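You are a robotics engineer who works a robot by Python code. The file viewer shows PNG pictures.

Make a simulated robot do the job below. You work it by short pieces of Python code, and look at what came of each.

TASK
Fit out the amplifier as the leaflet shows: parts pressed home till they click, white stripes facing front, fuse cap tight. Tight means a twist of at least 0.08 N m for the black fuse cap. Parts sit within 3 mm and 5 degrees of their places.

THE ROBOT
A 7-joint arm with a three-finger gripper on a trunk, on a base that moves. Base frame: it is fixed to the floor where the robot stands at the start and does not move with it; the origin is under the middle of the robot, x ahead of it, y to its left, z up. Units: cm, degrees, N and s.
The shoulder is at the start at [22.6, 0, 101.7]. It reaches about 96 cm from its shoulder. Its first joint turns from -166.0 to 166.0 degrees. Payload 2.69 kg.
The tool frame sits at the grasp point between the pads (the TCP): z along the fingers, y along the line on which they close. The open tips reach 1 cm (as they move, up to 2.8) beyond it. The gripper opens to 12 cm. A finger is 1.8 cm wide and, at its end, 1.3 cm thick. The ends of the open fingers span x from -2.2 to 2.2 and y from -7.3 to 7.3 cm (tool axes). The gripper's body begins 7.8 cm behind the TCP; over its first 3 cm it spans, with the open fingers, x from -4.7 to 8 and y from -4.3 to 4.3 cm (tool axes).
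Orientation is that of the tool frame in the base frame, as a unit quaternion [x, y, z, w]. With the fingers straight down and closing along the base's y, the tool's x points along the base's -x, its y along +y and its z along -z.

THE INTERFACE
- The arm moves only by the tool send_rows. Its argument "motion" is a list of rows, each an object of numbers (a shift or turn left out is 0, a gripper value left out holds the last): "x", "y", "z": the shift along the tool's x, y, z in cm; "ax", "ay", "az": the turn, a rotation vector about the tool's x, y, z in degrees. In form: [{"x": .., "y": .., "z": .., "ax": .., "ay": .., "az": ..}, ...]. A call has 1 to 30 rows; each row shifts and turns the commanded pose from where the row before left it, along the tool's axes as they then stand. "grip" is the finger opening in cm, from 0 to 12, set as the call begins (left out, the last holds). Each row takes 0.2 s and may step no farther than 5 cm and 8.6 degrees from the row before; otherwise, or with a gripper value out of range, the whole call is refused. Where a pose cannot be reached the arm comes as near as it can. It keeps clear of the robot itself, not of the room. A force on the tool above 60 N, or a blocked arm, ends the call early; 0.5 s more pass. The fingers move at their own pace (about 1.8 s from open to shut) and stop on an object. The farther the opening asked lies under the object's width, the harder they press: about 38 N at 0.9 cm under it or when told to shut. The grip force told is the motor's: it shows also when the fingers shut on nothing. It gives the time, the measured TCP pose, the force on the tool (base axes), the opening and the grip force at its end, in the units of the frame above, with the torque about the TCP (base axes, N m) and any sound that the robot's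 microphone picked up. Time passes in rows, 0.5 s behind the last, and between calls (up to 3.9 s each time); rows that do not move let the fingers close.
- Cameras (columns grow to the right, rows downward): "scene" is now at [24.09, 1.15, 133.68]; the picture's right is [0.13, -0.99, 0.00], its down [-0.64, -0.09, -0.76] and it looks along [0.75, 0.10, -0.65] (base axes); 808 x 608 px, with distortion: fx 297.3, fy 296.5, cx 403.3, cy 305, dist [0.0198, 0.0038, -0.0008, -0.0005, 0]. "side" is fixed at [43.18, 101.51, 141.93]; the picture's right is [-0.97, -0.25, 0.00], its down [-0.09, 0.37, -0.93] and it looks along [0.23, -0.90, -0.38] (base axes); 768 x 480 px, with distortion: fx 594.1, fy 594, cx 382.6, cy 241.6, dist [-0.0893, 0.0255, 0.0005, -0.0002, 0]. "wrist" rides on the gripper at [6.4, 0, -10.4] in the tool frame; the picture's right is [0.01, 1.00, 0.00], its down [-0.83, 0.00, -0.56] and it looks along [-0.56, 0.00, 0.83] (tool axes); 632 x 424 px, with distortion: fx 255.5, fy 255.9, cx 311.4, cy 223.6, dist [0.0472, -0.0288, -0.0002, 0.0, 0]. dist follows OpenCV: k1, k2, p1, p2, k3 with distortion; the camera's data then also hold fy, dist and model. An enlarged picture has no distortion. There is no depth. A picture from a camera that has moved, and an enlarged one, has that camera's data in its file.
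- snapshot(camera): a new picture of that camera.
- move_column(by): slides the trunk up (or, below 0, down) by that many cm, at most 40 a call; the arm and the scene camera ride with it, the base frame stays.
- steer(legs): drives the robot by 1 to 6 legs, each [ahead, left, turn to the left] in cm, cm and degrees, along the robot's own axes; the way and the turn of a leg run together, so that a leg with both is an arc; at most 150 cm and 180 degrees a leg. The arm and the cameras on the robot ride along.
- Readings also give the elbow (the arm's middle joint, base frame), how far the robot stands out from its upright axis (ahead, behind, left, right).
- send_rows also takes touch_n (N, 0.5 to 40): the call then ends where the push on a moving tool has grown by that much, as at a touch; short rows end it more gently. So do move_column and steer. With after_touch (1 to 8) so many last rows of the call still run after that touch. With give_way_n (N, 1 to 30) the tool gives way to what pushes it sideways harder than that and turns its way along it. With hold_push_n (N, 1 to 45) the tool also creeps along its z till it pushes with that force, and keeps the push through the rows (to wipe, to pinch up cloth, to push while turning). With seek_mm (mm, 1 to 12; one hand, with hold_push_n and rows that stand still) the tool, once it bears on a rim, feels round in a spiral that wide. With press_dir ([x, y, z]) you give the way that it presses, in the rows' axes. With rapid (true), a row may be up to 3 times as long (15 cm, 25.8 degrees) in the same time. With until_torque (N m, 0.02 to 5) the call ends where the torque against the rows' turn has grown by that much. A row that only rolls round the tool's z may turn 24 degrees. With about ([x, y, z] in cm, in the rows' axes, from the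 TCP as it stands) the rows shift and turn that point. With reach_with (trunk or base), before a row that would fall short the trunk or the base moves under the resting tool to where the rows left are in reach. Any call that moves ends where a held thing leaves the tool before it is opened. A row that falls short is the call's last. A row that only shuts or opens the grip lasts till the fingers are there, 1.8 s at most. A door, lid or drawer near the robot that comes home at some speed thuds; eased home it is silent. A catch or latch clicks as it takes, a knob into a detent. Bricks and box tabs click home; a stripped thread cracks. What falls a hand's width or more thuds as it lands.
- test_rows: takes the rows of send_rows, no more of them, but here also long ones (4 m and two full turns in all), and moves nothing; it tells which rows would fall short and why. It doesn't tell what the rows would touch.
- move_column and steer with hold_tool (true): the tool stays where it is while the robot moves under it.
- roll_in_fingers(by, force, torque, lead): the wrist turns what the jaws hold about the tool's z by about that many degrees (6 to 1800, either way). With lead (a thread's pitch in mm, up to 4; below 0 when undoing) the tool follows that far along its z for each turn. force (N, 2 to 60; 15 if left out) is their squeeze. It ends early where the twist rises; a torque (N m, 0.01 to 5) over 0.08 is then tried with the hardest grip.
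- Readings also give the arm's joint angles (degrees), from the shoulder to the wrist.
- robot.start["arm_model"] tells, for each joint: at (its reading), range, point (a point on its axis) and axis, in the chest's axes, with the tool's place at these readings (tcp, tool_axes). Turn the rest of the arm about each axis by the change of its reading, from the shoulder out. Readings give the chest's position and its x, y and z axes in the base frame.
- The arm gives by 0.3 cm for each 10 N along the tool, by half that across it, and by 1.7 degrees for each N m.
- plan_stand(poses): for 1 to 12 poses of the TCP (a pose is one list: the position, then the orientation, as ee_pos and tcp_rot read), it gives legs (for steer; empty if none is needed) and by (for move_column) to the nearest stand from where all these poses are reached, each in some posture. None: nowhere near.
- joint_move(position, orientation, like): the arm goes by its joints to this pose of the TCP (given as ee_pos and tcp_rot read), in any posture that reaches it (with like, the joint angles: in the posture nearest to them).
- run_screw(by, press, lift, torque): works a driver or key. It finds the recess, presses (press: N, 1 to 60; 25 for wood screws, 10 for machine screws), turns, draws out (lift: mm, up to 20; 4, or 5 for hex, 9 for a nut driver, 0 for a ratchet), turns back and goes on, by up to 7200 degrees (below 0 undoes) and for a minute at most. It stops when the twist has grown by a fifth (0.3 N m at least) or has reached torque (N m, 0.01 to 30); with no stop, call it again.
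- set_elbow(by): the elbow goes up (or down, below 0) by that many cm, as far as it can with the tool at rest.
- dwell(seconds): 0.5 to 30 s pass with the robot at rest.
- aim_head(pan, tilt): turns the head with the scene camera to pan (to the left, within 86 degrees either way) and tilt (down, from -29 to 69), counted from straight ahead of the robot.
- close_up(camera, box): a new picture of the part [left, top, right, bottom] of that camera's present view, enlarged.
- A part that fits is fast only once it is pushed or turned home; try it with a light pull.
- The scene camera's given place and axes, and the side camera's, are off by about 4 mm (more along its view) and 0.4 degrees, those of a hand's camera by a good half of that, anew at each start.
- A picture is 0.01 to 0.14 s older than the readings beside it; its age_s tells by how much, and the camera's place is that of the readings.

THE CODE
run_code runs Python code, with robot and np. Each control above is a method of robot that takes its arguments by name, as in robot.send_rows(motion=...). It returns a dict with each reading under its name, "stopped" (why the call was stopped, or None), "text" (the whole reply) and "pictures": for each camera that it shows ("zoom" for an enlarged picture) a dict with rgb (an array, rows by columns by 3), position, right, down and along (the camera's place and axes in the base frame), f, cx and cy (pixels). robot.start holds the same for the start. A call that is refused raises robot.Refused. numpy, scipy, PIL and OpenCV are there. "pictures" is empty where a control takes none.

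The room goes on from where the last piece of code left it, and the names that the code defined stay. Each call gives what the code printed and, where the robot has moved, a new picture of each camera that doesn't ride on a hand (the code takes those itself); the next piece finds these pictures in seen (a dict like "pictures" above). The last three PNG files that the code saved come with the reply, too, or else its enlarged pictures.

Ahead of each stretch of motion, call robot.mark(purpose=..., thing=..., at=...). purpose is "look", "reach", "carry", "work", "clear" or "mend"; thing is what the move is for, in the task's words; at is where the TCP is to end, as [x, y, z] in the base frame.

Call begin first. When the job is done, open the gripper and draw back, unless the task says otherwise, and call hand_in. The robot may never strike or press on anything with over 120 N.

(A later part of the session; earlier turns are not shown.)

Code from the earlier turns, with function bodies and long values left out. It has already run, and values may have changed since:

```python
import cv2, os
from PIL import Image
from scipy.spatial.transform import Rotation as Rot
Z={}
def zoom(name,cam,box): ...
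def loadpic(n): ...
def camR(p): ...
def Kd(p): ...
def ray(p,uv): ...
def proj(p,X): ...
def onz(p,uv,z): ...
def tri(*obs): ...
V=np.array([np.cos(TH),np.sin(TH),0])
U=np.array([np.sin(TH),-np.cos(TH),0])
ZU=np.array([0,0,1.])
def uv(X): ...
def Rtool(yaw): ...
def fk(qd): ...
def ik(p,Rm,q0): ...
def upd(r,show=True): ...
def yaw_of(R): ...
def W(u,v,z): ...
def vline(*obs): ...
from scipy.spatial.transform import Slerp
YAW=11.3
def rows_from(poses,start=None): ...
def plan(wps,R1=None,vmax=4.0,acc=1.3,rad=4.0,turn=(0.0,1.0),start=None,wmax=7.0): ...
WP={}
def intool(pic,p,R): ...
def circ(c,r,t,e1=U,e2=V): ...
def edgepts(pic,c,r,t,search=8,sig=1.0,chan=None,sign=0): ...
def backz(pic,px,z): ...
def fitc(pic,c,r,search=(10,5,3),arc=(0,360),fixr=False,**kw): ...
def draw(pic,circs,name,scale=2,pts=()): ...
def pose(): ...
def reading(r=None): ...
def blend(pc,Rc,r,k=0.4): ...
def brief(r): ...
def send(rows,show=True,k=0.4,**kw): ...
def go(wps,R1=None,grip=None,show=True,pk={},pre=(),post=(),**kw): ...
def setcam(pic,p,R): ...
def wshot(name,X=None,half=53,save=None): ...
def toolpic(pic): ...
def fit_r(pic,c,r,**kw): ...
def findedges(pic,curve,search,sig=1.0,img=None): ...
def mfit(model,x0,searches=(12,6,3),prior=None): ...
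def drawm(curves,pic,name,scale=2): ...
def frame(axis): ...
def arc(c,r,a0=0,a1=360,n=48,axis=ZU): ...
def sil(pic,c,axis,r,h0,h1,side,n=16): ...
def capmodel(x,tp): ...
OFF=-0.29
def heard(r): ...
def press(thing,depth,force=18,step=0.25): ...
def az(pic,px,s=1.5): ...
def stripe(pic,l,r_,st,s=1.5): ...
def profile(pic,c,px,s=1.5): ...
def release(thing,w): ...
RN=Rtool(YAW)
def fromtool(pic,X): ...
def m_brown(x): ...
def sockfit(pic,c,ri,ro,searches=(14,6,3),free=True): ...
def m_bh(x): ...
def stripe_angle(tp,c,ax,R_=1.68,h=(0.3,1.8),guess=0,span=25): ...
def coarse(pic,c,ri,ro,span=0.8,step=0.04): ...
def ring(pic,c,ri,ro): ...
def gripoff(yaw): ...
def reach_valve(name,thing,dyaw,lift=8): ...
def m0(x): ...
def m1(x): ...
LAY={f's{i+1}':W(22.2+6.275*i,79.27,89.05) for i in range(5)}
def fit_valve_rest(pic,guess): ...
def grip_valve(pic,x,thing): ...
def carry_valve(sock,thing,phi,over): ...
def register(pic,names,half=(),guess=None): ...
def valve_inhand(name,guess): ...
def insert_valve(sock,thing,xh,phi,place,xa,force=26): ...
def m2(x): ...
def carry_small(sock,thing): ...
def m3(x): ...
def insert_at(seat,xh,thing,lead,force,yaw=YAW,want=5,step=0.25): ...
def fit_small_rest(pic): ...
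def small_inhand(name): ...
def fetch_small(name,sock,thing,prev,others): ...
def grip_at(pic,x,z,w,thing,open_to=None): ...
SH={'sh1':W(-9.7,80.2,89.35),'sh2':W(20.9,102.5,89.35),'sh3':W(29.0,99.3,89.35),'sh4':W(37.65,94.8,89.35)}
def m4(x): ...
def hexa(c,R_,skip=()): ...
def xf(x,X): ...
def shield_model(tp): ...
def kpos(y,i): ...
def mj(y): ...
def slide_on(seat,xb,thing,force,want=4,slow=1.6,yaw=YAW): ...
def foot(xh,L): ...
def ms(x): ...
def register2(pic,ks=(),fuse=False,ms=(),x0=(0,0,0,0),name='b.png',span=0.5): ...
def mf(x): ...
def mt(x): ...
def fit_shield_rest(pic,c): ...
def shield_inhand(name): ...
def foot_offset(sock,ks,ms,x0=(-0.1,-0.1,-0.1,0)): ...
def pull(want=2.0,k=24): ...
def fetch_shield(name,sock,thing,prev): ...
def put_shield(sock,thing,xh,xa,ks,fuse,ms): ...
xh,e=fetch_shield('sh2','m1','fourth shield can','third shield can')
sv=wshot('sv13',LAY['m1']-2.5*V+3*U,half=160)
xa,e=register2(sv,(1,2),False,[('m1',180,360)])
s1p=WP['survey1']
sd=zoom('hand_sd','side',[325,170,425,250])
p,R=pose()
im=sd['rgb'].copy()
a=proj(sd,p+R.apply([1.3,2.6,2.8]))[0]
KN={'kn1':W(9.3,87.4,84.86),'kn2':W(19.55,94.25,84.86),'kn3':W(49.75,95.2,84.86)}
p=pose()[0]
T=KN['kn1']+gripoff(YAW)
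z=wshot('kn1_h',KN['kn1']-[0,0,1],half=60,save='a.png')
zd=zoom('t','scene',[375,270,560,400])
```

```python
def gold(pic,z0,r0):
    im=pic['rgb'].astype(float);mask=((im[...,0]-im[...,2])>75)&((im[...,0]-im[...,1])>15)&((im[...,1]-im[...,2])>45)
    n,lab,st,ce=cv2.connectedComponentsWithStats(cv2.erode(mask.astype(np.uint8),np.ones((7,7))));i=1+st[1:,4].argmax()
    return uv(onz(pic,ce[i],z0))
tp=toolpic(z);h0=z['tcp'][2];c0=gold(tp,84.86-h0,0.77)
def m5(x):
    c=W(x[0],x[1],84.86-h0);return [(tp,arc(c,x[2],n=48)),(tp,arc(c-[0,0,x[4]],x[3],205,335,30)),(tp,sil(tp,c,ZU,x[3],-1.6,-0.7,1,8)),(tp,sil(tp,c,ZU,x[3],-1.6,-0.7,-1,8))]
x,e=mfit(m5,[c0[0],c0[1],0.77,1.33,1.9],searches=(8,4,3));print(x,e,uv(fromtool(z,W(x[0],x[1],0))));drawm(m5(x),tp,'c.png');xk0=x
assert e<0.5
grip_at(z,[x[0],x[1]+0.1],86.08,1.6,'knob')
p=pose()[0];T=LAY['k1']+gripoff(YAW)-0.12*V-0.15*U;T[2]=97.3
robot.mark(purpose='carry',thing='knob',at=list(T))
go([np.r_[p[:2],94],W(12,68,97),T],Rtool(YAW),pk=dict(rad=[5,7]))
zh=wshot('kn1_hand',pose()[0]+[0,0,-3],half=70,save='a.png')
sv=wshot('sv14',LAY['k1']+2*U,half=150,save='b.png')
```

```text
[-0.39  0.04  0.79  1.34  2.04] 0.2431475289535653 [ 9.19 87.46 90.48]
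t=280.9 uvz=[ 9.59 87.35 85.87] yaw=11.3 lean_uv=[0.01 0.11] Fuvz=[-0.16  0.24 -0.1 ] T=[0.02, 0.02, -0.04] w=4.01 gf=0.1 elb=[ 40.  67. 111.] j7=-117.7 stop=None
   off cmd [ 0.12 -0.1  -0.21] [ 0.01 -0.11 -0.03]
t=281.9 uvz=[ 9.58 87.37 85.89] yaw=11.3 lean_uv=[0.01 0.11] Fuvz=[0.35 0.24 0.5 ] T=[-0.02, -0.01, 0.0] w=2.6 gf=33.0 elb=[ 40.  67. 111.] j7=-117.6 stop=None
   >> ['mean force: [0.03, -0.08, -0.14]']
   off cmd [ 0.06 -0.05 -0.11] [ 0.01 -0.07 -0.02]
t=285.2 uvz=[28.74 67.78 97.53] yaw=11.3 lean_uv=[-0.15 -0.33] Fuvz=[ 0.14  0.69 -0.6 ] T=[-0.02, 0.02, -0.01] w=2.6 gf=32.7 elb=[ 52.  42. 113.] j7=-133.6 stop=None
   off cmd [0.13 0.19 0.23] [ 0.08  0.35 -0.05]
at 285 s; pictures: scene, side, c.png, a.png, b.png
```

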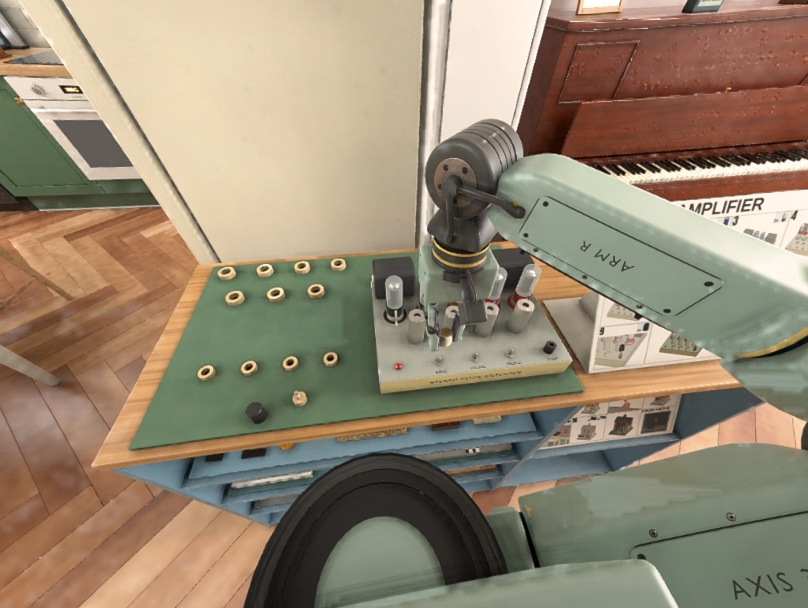

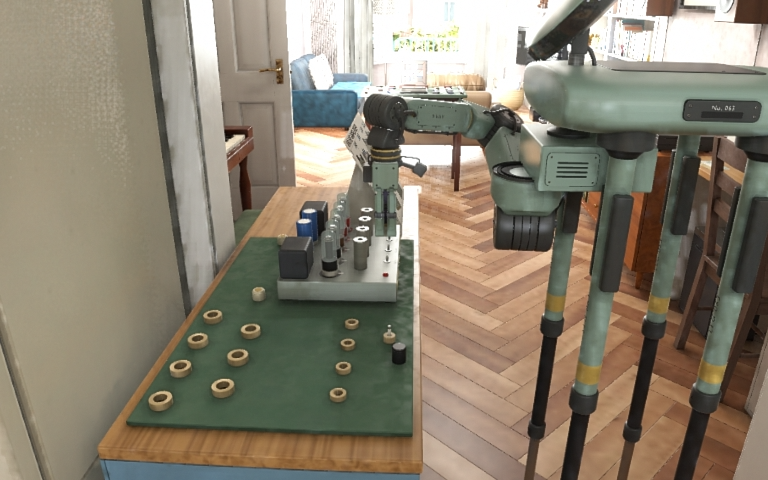

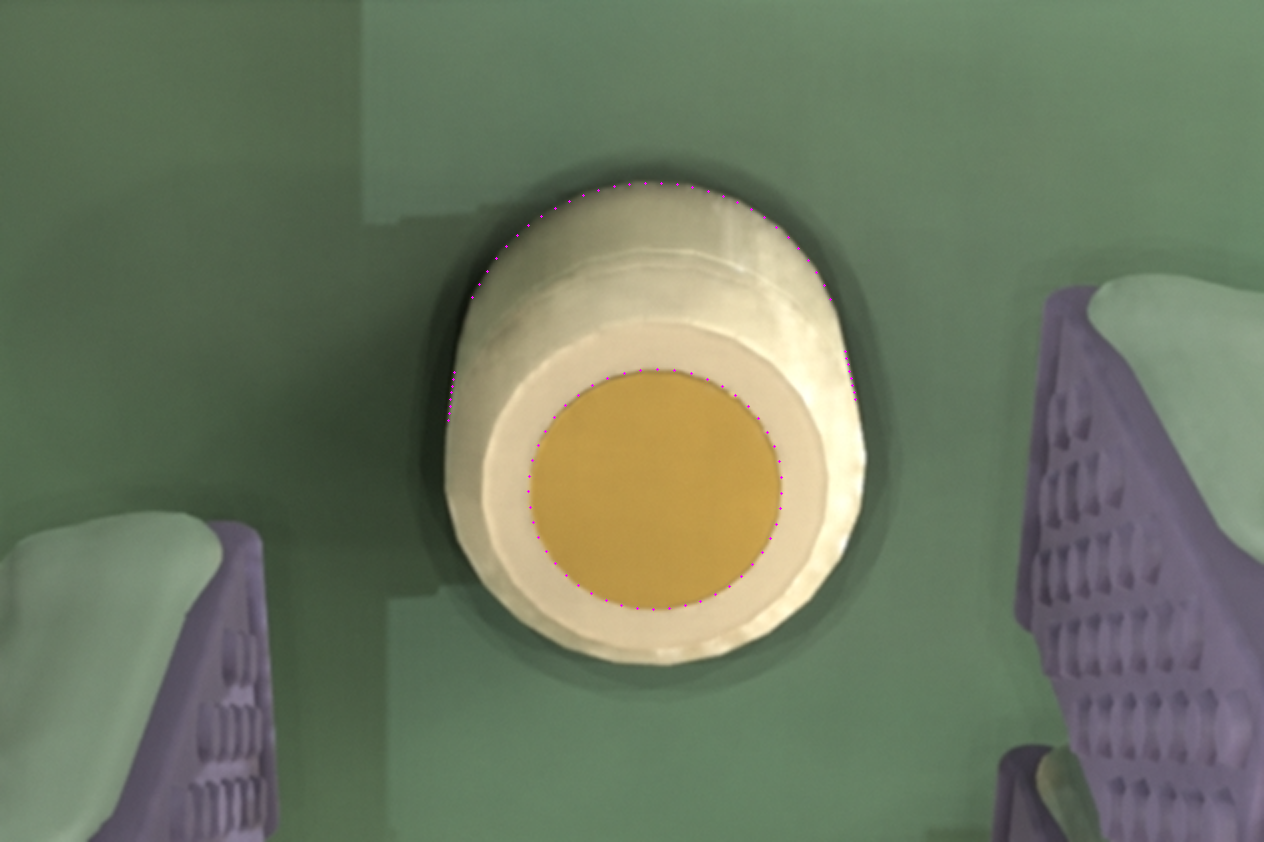

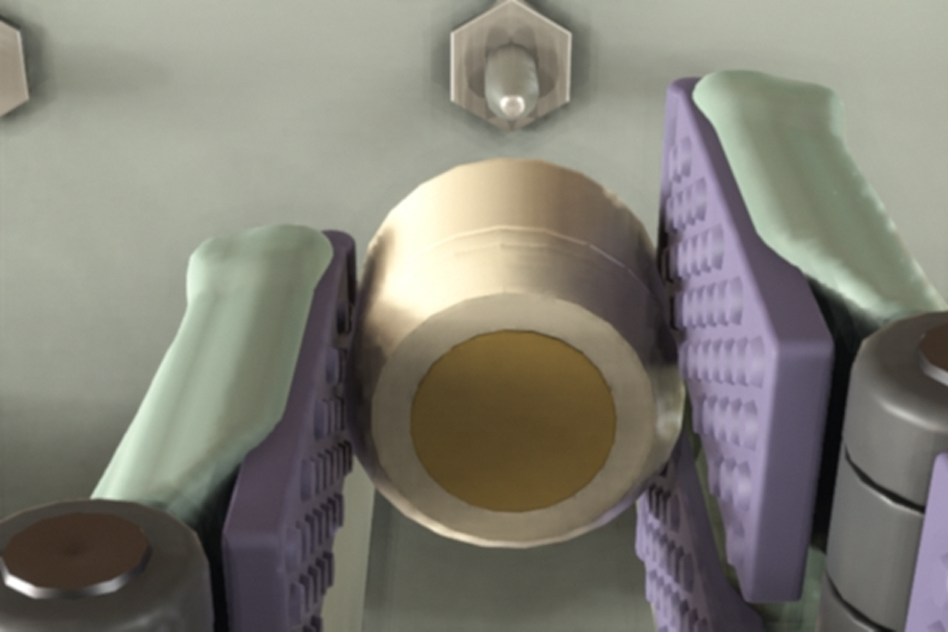

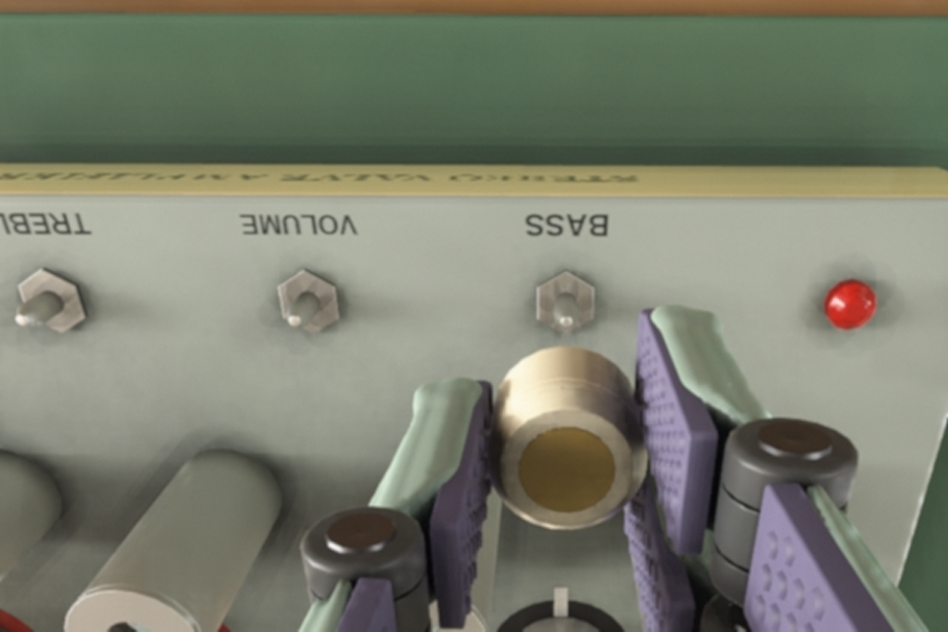

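```python
def knob_inhand(zh):
    tp=toolpic(zh)
    def m(x):
        ax=W(x[3],x[4],1);ax/=np.linalg.norm(ax);c=W(*x[:3])
        return [(tp,arc(c,0.79,n=48,axis=ax)),(tp,arc(c-2.04*ax,1.34,205,335,30,ax))]
    c0=uv(onz(tp,proj(tp,W(OFF,0,-1.2))[0],-1.2));best=None
    for dv in (-0.15,0,0.15):
        x,e=mfit(m,[OFF,dv,-1.2,0,0],searches=(12,5,3),prior=lambda x:[(x[2]+1.2)*10,x[4]*100,x[3]*30])
        if best is None or e<best[1]: best=(x,e)
    x,e=best;print('in hand',x[:3],np.degrees(x[3:]),e,'foot',foot(x,2.04));drawm(m(x),tp,'a.png');return x,e
xh,e=knob_inhand(zh)
xa,e=register2(sv,(1,2,3),False,[],x0=(-0.15,-0.12,0,0));print(uv(xf(xa,LAY['k1'])))
zs=wshot('k1z',LAY['k1'],half=53)
def mk(x): return [(zs,cv) for cv in hexa(W(x[0],x[1],xf(xa,LAY['k1'])[2]),x[2],skip=(0,5))]
x,e=mfit(mk,list(uv(xf(xa,LAY['k1']))[:2])+[0.786],searches=(6,3,3));print(x,e)
drawm(mk(x)+[(zs,arc(W(x[0],x[1],xf(xa,LAY['k1'])[2]+1.45),0.15,n=12))],zs,'c.png')
```

```text
in hand [-0.29 -0.01 -1.22] [ 0.23 -0.22] 0.21904956087931512 foot [-0.3  -0.   -3.26]
amp [-0.24 -0.25 -0.19  0.11] 0.40686504559553416
[28.25 67.45 88.01]
[28.26 67.48  0.79] 0.05040841233221638
at 285 s; pictures: a.png, b.png, c.png
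```

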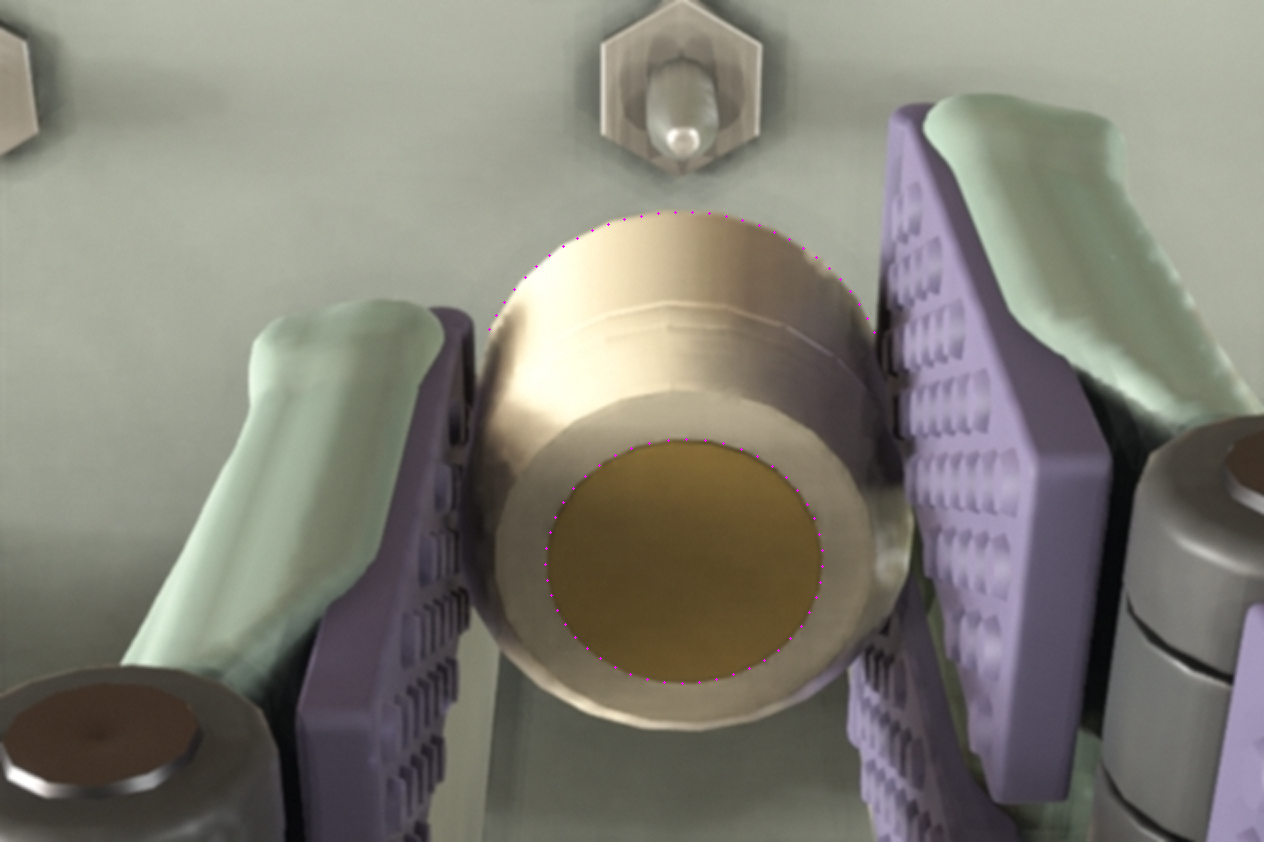

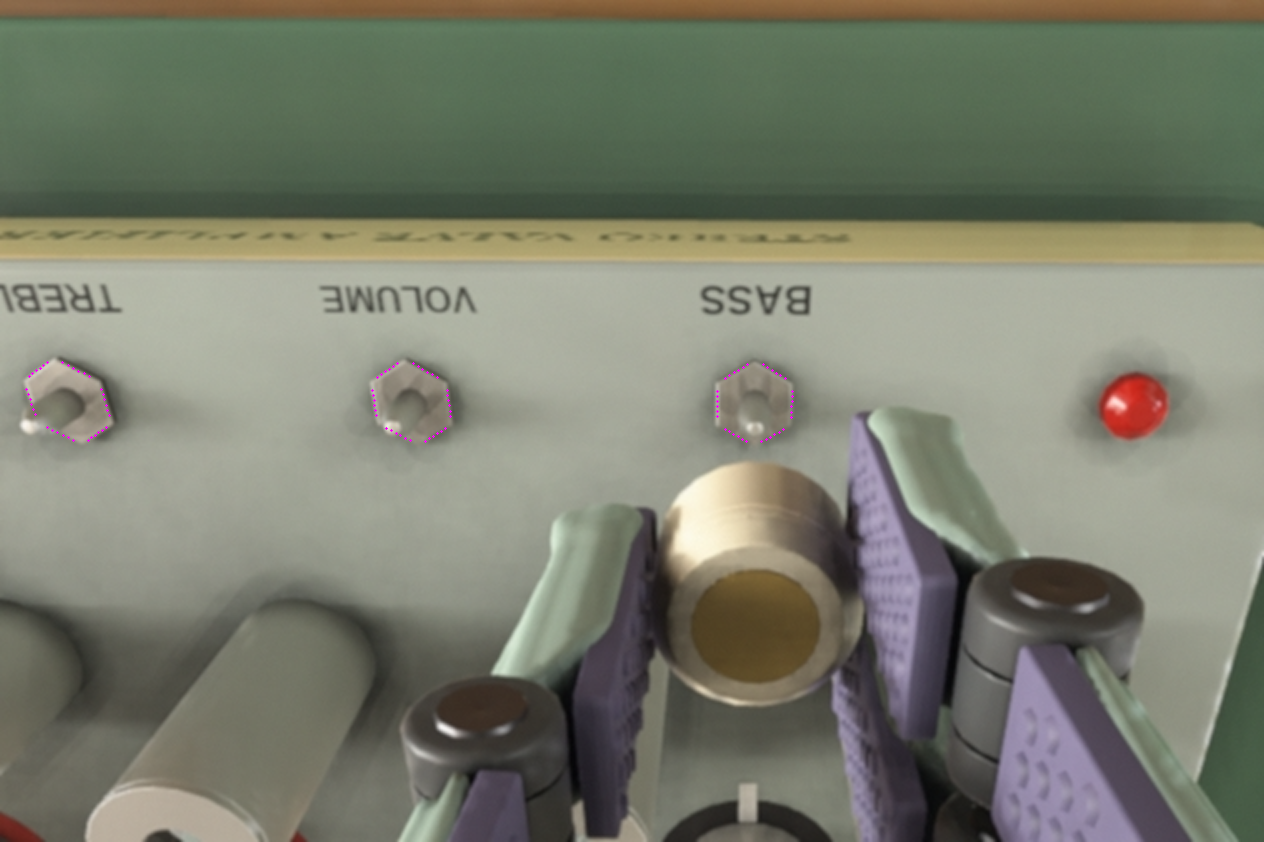

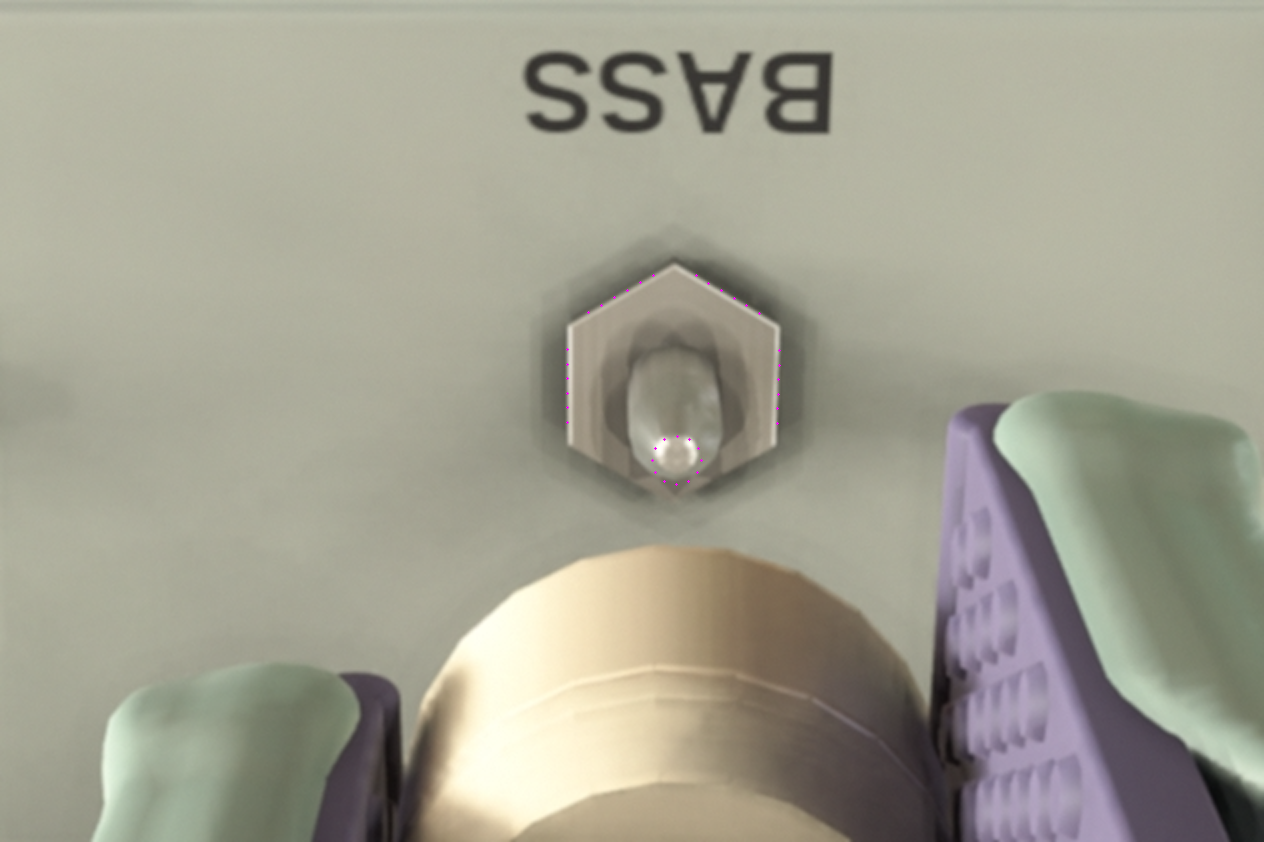

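```python
def put_knob(c,xh,thing,yaw=YAW,force=18):
    T=np.array(c)-Rot.from_euler('z',yaw-YAW,degrees=True).apply(W(*foot(xh,2.04)))-0.03*V;print('seat at',uv(T))
    robot.mark(purpose='carry',thing=thing,at=list(T+[0,0,1.7]))
    go([T+[0,0,1.7]],Rtool(yaw),pk=dict(vmax=2.0,acc=0.9))
    robot.mark(purpose='work',thing=thing,at=list(T))
    r=send([{}]*4,hold_push_n=force,seek_mm=2.5)
    return bool(heard(r)) and pull(3.0,k=22)
ok=put_knob(W(28.26,67.46,88.0),xh,'knob')
zd=zoom('t2','scene',[410,325,480,385]);Image.fromarray(zd['rgb']).save('c.png')
zd=zoom('t1','side',[355,230,415,280]);Image.fromarray(zd['rgb']).save('b.png')
```

```text
seat at [28.56 67.43 91.26]
t=286.7 uvz=[28.5  67.47 92.95] yaw=11.3 lean_uv=[-0.26 -0.32] Fuvz=[0.08 0.39 0.1 ] T=[0.0, -0.02, 0.0] w=2.6 gf=32.6 elb=[ 53.  41. 110.] j7=-132.2 stop=None
   off cmd [-0.06  0.04 -0.01] [ 0.19  0.36 -0.05]
t=289.7 uvz=[28.6  67.56 91.16] yaw=11.4 lean_uv=[0.71 0.16] Fuvz=[-0.71 -3.02  0.3 ] T=[0.01, 0.11, 0.01] w=2.56 gf=32.3 elb=[ 53.  42. 110.] j7=-131.6 stop=stopped in row 4: it sank and bears again, or is held from two sides; the commanded pose is now the measured one
   >> ['mean force: [0.67, -0.29, 3.64]', 'the tool went since the first touch: [0.02, 0.02, -0.09]', 'heard: snap', 'stopped in row 4: it sank and bears again, or is held from two sides; the commanded pose is now the measured one']
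   off cmd [ 0.06  0.11 -1.8 ] [-0.74 -0.44  0.08]
t=290.6 uvz=[28.6  67.56 91.16] yaw=11.5 lean_uv=[0.82 0.15] Fuvz=[-0.8  -2.49 -2.  ] T=[0.02, 0.04, 0.01] w=2.56 gf=32.5 elb=[ 53.  41. 110.] j7=-131.6 stop=None
   >> ['mean force: [-2.75, 0.06, -2.47]']
   off cmd [ 0.    0.   -0.14] [-0.11 -0.01  0.11]
pull -2.47 rose 0.0 holds True
at 291 s; pictures: scene, side, c.png, b.png
```

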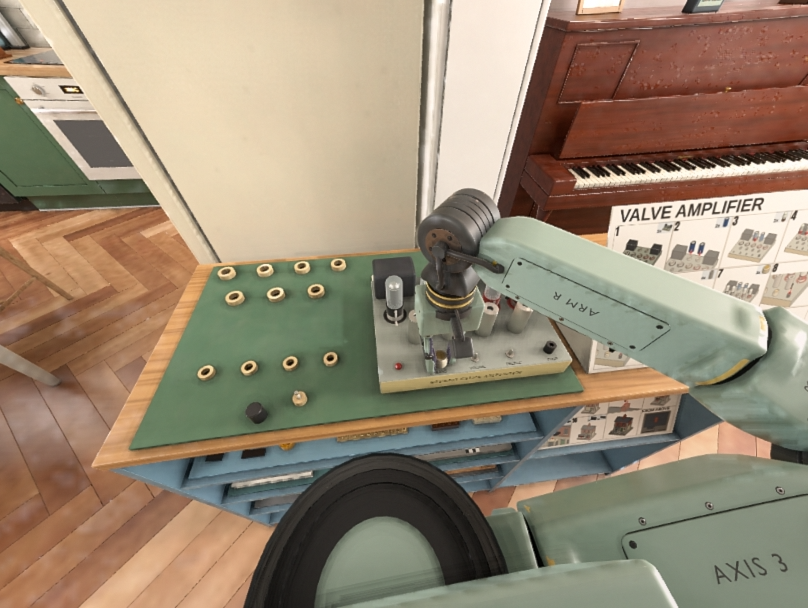

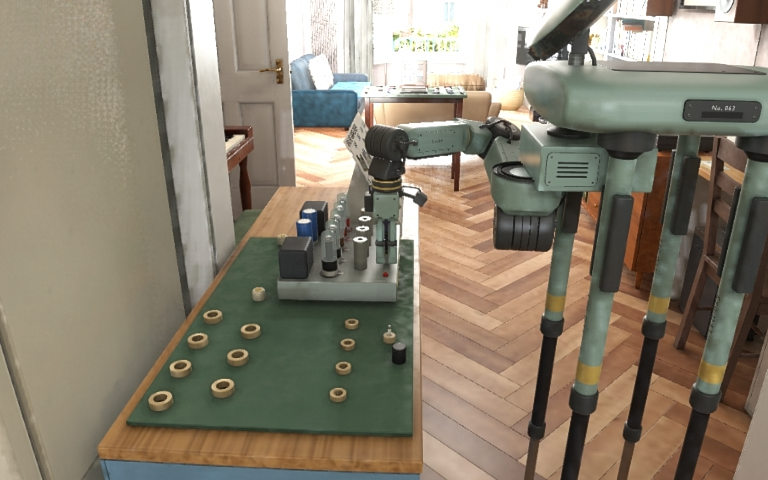

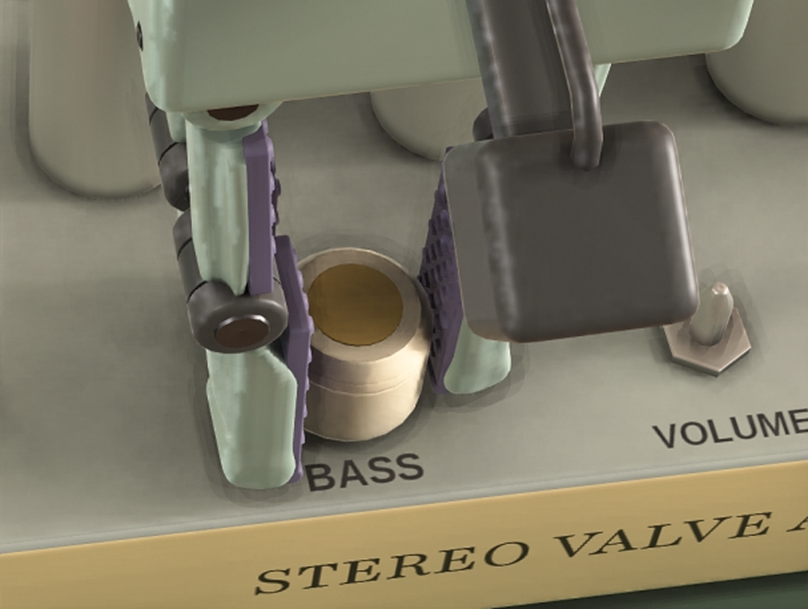

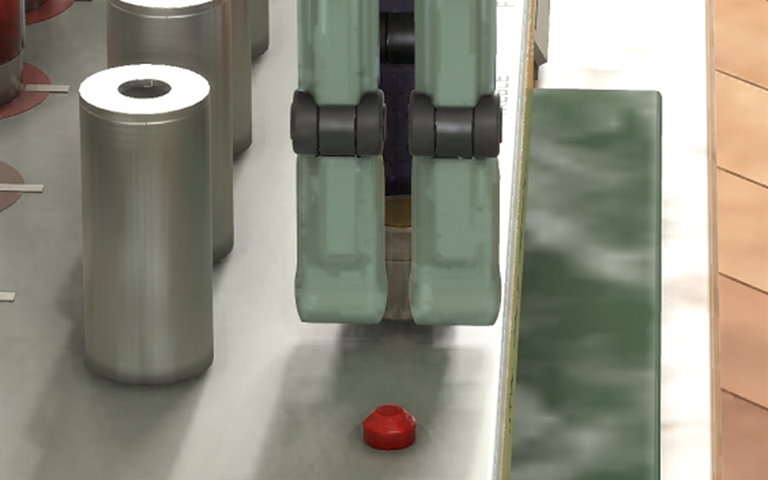

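```python
def reach_knob(name,thing,prev,yaw=YAW):
    release(prev,4.0)
    p=pose()[0];T=KN[name]+gripoff(yaw);T[2]=90.5
    robot.mark(purpose='reach',thing=thing,at=list(T))
    go([np.r_[p[:2],103.2],np.r_[T[:2],103],T],Rtool(yaw),pk=dict(rad=[3.5,5],turn=(0.2,0.8)))
    z=wshot(name+'_h',KN[name]-[0,0,1],half=60);tp=toolpic(z);h0=z['tcp'][2];c0=gold(tp,84.86-h0,0.79)
    def m(x):
        c=W(x[0],x[1],x[2]-h0);return [(tp,arc(c,0.79,n=48)),(tp,arc(c-[0,0,2.04],1.34,205,335,30)),(tp,sil(tp,c,ZU,1.34,-1.6,-0.7,1,8)),(tp,sil(tp,c,ZU,1.34,-1.6,-0.7,-1,8))]
    x,e=mfit(m,[c0[0],c0[1],84.86],searches=(8,4,3),prior=lambda x:[(x[2]-84.86)*10]);print('knob',x,e);drawm(m(x),tp,'c.png')
    return z,x,e
def carry_knob(k,thing,yaw=YAW):
    p=pose()[0];T=LAY[k]+gripoff(yaw)-0.15*V-0.1*U;T[2]=97.3
    robot.mark(purpose='carry',thing=thing,at=list(T))
    go([np.r_[p[:2],103.6],np.r_[T[:2],103.6],T],Rtool(yaw),pk=dict(rad=[4.5,4]))
    zh=wshot('kh',pose()[0]+[0,0,-3],half=70);xh,e=knob_inhand(zh)
    return xh,e
z,x,e=reach_knob('kn2','second knob','knob');assert e<0.5 and abs(x[0]-OFF)<0.6 and abs(x[1])<0.6
grip_at(z,[x[0],x[1]+0.1],x[2]+1.22,1.6,'second knob')
xh,e=carry_knob('k2','second knob')
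sv=wshot('sv15',LAY['k2']+5*U,half=150)
xa,e=register2(sv,(2,3),True,[],x0=(-0.1,-0.15,-0.1,0));print(uv(xf(xa,LAY['k2'])))
```

```text
t=291.4 uvz=[28.62 67.6  91.31] yaw=11.5 lean_uv=[0.82 0.15] Fuvz=[-0.63 -0.59  0.5 ] T=[0.01, 0.0, 0.02] w=3.97 gf=0.0 elb=[ 53.  41. 110.] j7=-131.6 stop=None
   >> ['mean force: [-1.15, 0.24, -0.83]']
   off cmd [0.02 0.05 0.07] [-0.07 -0.01  0.07]
t=295.0 uvz=[19.89 94.27 90.68] yaw=11.4 lean_uv=[-0.01 -0.11] Fuvz=[-0.37 -0.33 -0.2 ] T=[-0.03, 0.0, 0.02] w=3.97 gf=0.1 elb=[ 42.  65. 112.] j7=-137.6 stop=None
   off cmd [0.05 0.02 0.18] [-0.01  0.11  0.06]
knob [-0.74  0.25 84.82] 0.2741593305461235
t=296.5 uvz=[19.48 94.48 86.01] yaw=11.4 lean_uv=[-0.01 -0.11] Fuvz=[-0.1   0.02 -0.2 ] T=[0.0, 0.02, 0.02] w=3.97 gf=0.1 elb=[ 42.  66. 110.] j7=-136.3 stop=None
   off cmd [ 0.07 -0.02 -0.03] [-0.01  0.11  0.04]
t=297.4 uvz=[19.48 94.48 86.01] yaw=11.4 lean_uv=[-0.01 -0.11] Fuvz=[0.53 0.1  0.4 ] T=[0.0, 0.02, 0.0] w=2.61 gf=34.7 elb=[ 42.  66. 110.] j7=-136.3 stop=None
   >> ['mean force: [0.0, -0.06, -0.08]']
   off cmd [ 0.04 -0.01 -0.02] [-0.01  0.07  0.02]
t=301.1 uvz=[34.64 67.43 97.37] yaw=11.5 lean_uv=[-0.01 -0.11] Fuvz=[-0.04 -0.2   0.  ] T=[-0.01, 0.02, 0.0] w=2.61 gf=34.3 elb=[ 52.  37. 112.] j7=-146.0 stop=None
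   off cmd [-0.3  -0.13  0.07] [-0.01  0.11  0.18]
in hand [-0.29  0.03 -1.23] [ 0.22 -0.31] 0.23574071397454213 foot [-0.3   0.04 -3.27]
amp [-0.12 -0.39  0.02  0.56] 0.4549088483302621
[34.74 67.32 88.22]
at 301 s; pictures: scene, side, c.png, a.png, b.png
```

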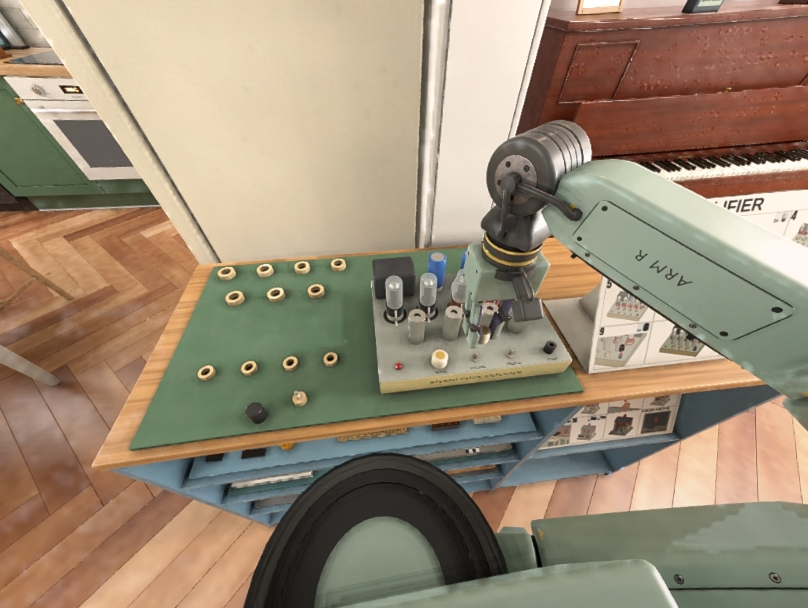

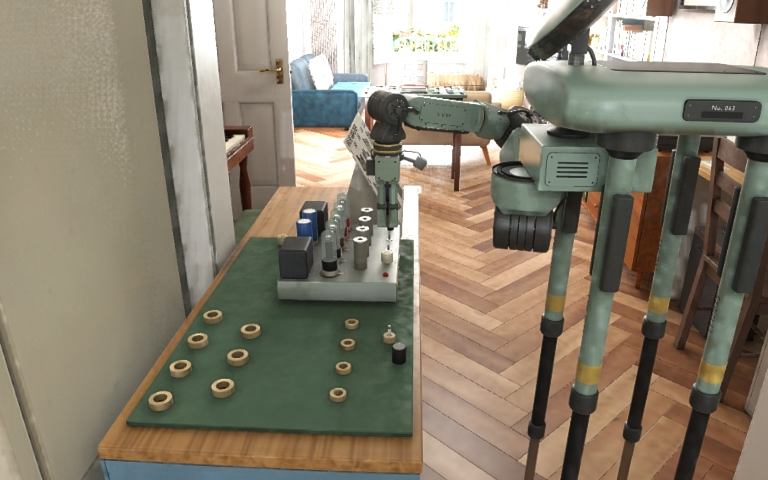

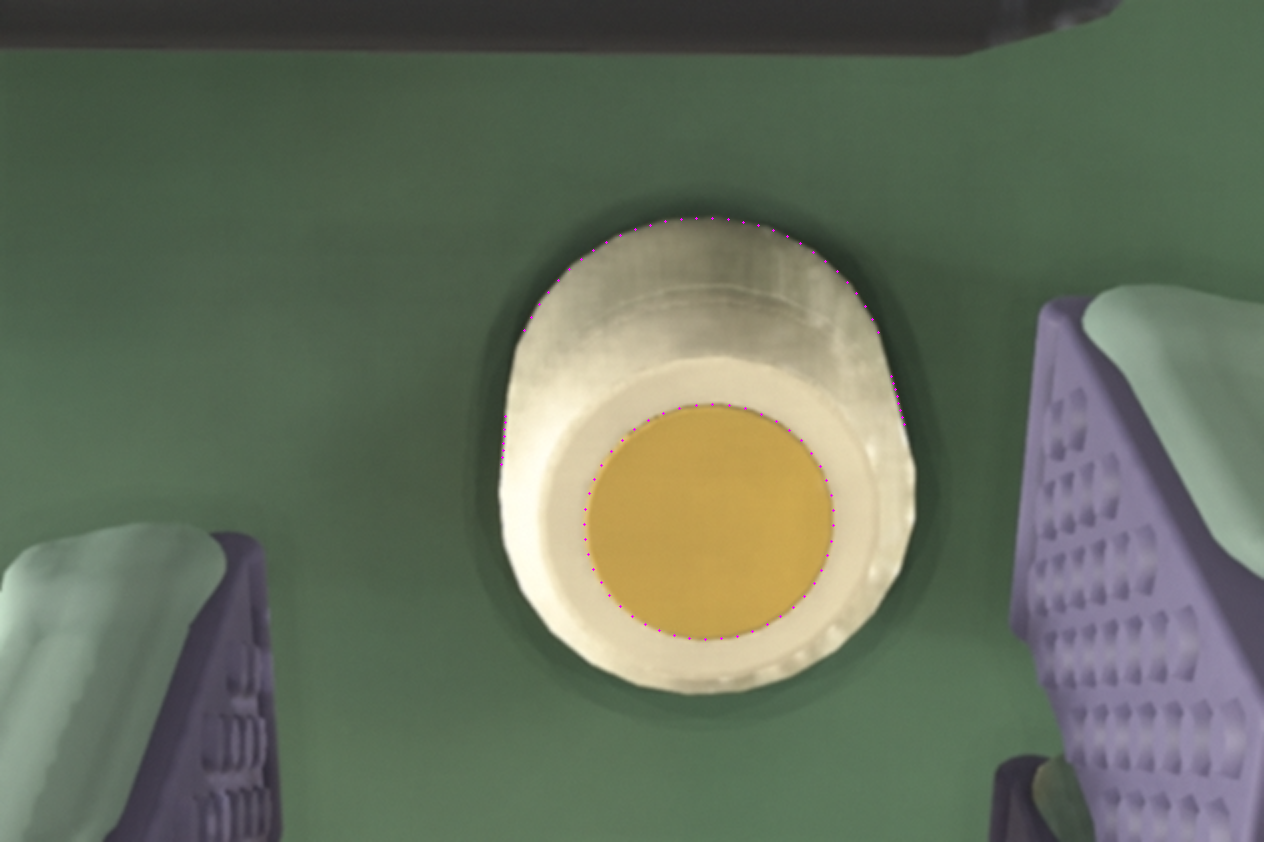

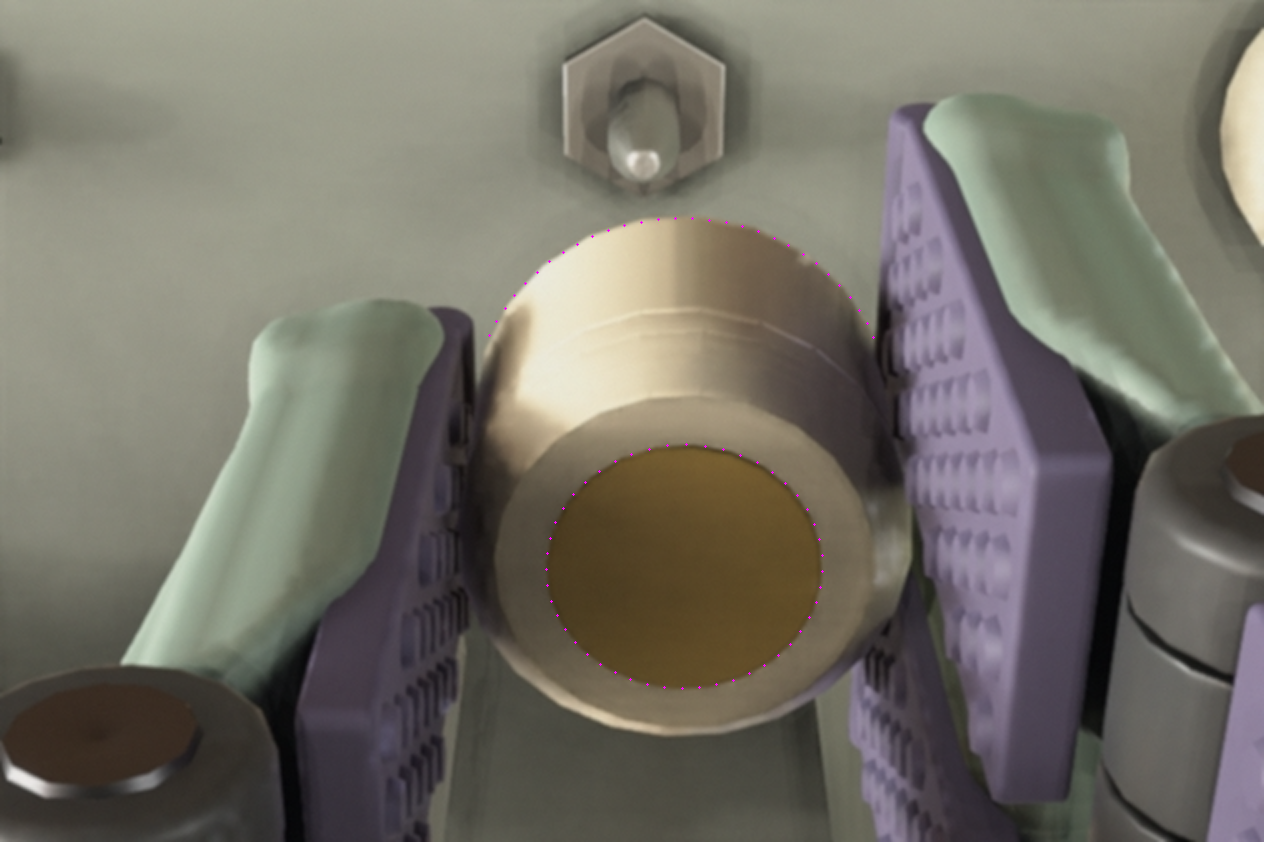

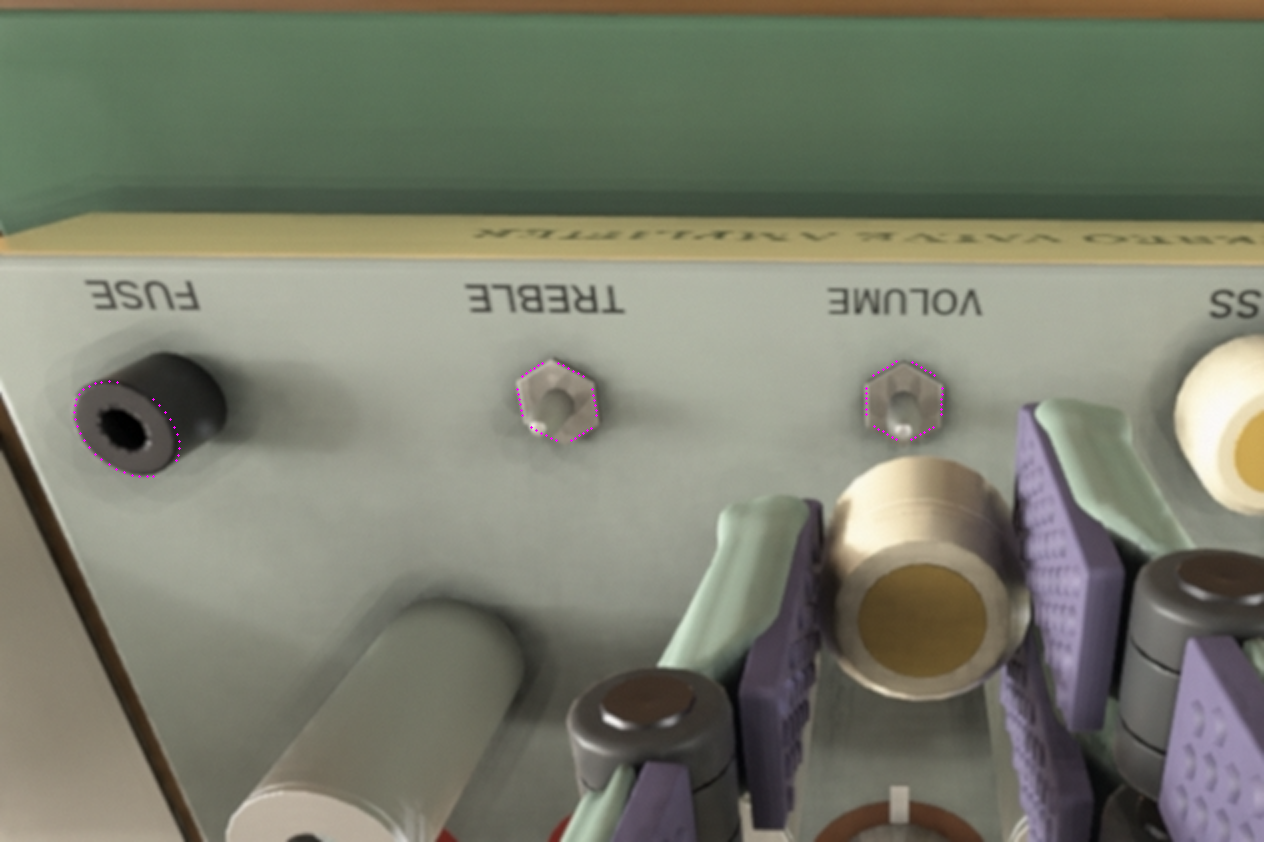

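```python
def shaft(k,g):
    zs=wshot(k+'z',LAY[k],half=53)
    def mk(x): return [(zs,cv) for cv in hexa(W(*x[:3]),0.79,skip=(0,5))]
    best=None
    for du in (-0.1,0.1):
        for dv in (-0.1,0.1):
            x,e=mfit(mk,[g[0]+du,g[1]+dv,88.05],searches=(14,6,3),prior=lambda x:[(x[2]-88.05)*8])
            if best is None or e<best[1]: best=(x,e)
    x,e=best;print('shaft',x,e);drawm(mk(x)+[(zs,arc(W(x[0],x[1],x[2]+1.35),0.15,n=12))],zs,'b.png');return W(*x),e
c,e=shaft('k2',(34.74,67.4));assert e<0.4 and abs(uv(c)[0]-34.74)<0.12 and abs(uv(c)[1]-67.4)<0.2
ok=put_knob(c,xh,'second knob')
zd=zoom('t2','scene',[440,320,510,380]);Image.fromarray(zd['rgb']).save('c.png')
```

```text
shaft [34.74 67.43 88.21] 0.04045302144760016
seat at [35.04 67.36 91.48]
t=302.4 uvz=[34.97 67.42 93.01] yaw=11.4 lean_uv=[0.03 0.34] Fuvz=[0.33 0.14 0.9 ] T=[-0.04, -0.02, 0.0] w=2.61 gf=34.6 elb=[ 53.  36. 110.] j7=-145.3 stop=None
   off cmd [-0.08  0.07 -0.17] [ 0.03 -0.34  0.06]
t=305.6 uvz=[34.99 67.58 91.28] yaw=11.5 lean_uv=[ 0.91 -0.09] Fuvz=[ 0.61 -2.57  0.3 ] T=[-0.06, 0.06, 0.0] w=2.61 gf=34.3 elb=[ 53.  37. 110.] j7=-144.4 stop=stopped in row 4: it sank and bears again, or is held from two sides; the commanded pose is now the measured one
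   >> ['mean force: [0.5, 0.1, 3.96]', 'the tool went since the first touch: [0.03, 0.04, -0.09]', 'heard: snap', 'stopped in row 4: it sank and bears again, or is held from two sides; the commanded pose is now the measured one']
   off cmd [-0.02  0.2  -1.83] [-0.93  0.05  0.15]
t=306.4 uvz=[34.99 67.59 91.28] yaw=11.5 lean_uv=[ 0.91 -0.09] Fuvz=[-0.14 -2.73  0.6 ] T=[-0.03, 0.02, -0.02] w=2.61 gf=34.1 elb=[ 53.  37. 110.] j7=-144.3 stop=None
   >> ['mean force: [-2.79, -0.85, 0.39]']
   off cmd [ 0.    0.01 -0.14] [-0. -0. -0.]
t=307.3 uvz=[34.99 67.59 91.28] yaw=11.5 lean_uv=[ 0.8  -0.08] Fuvz=[-2.12 -2.43 -4.3 ] T=[-0.02, -0.01, -0.03] w=2.61 gf=33.8 elb=[ 53.  37. 110.] j7=-144.5 stop=None
   >> ['mean force: [-2.99, 1.86, -5.46]']
   off cmd [ 0.    0.01 -0.24] [ 0.11  0.01 -0.  ]
pull -5.46 rose 0.0 holds True
at 307 s; pictures: scene, side, b.png, c.png
```

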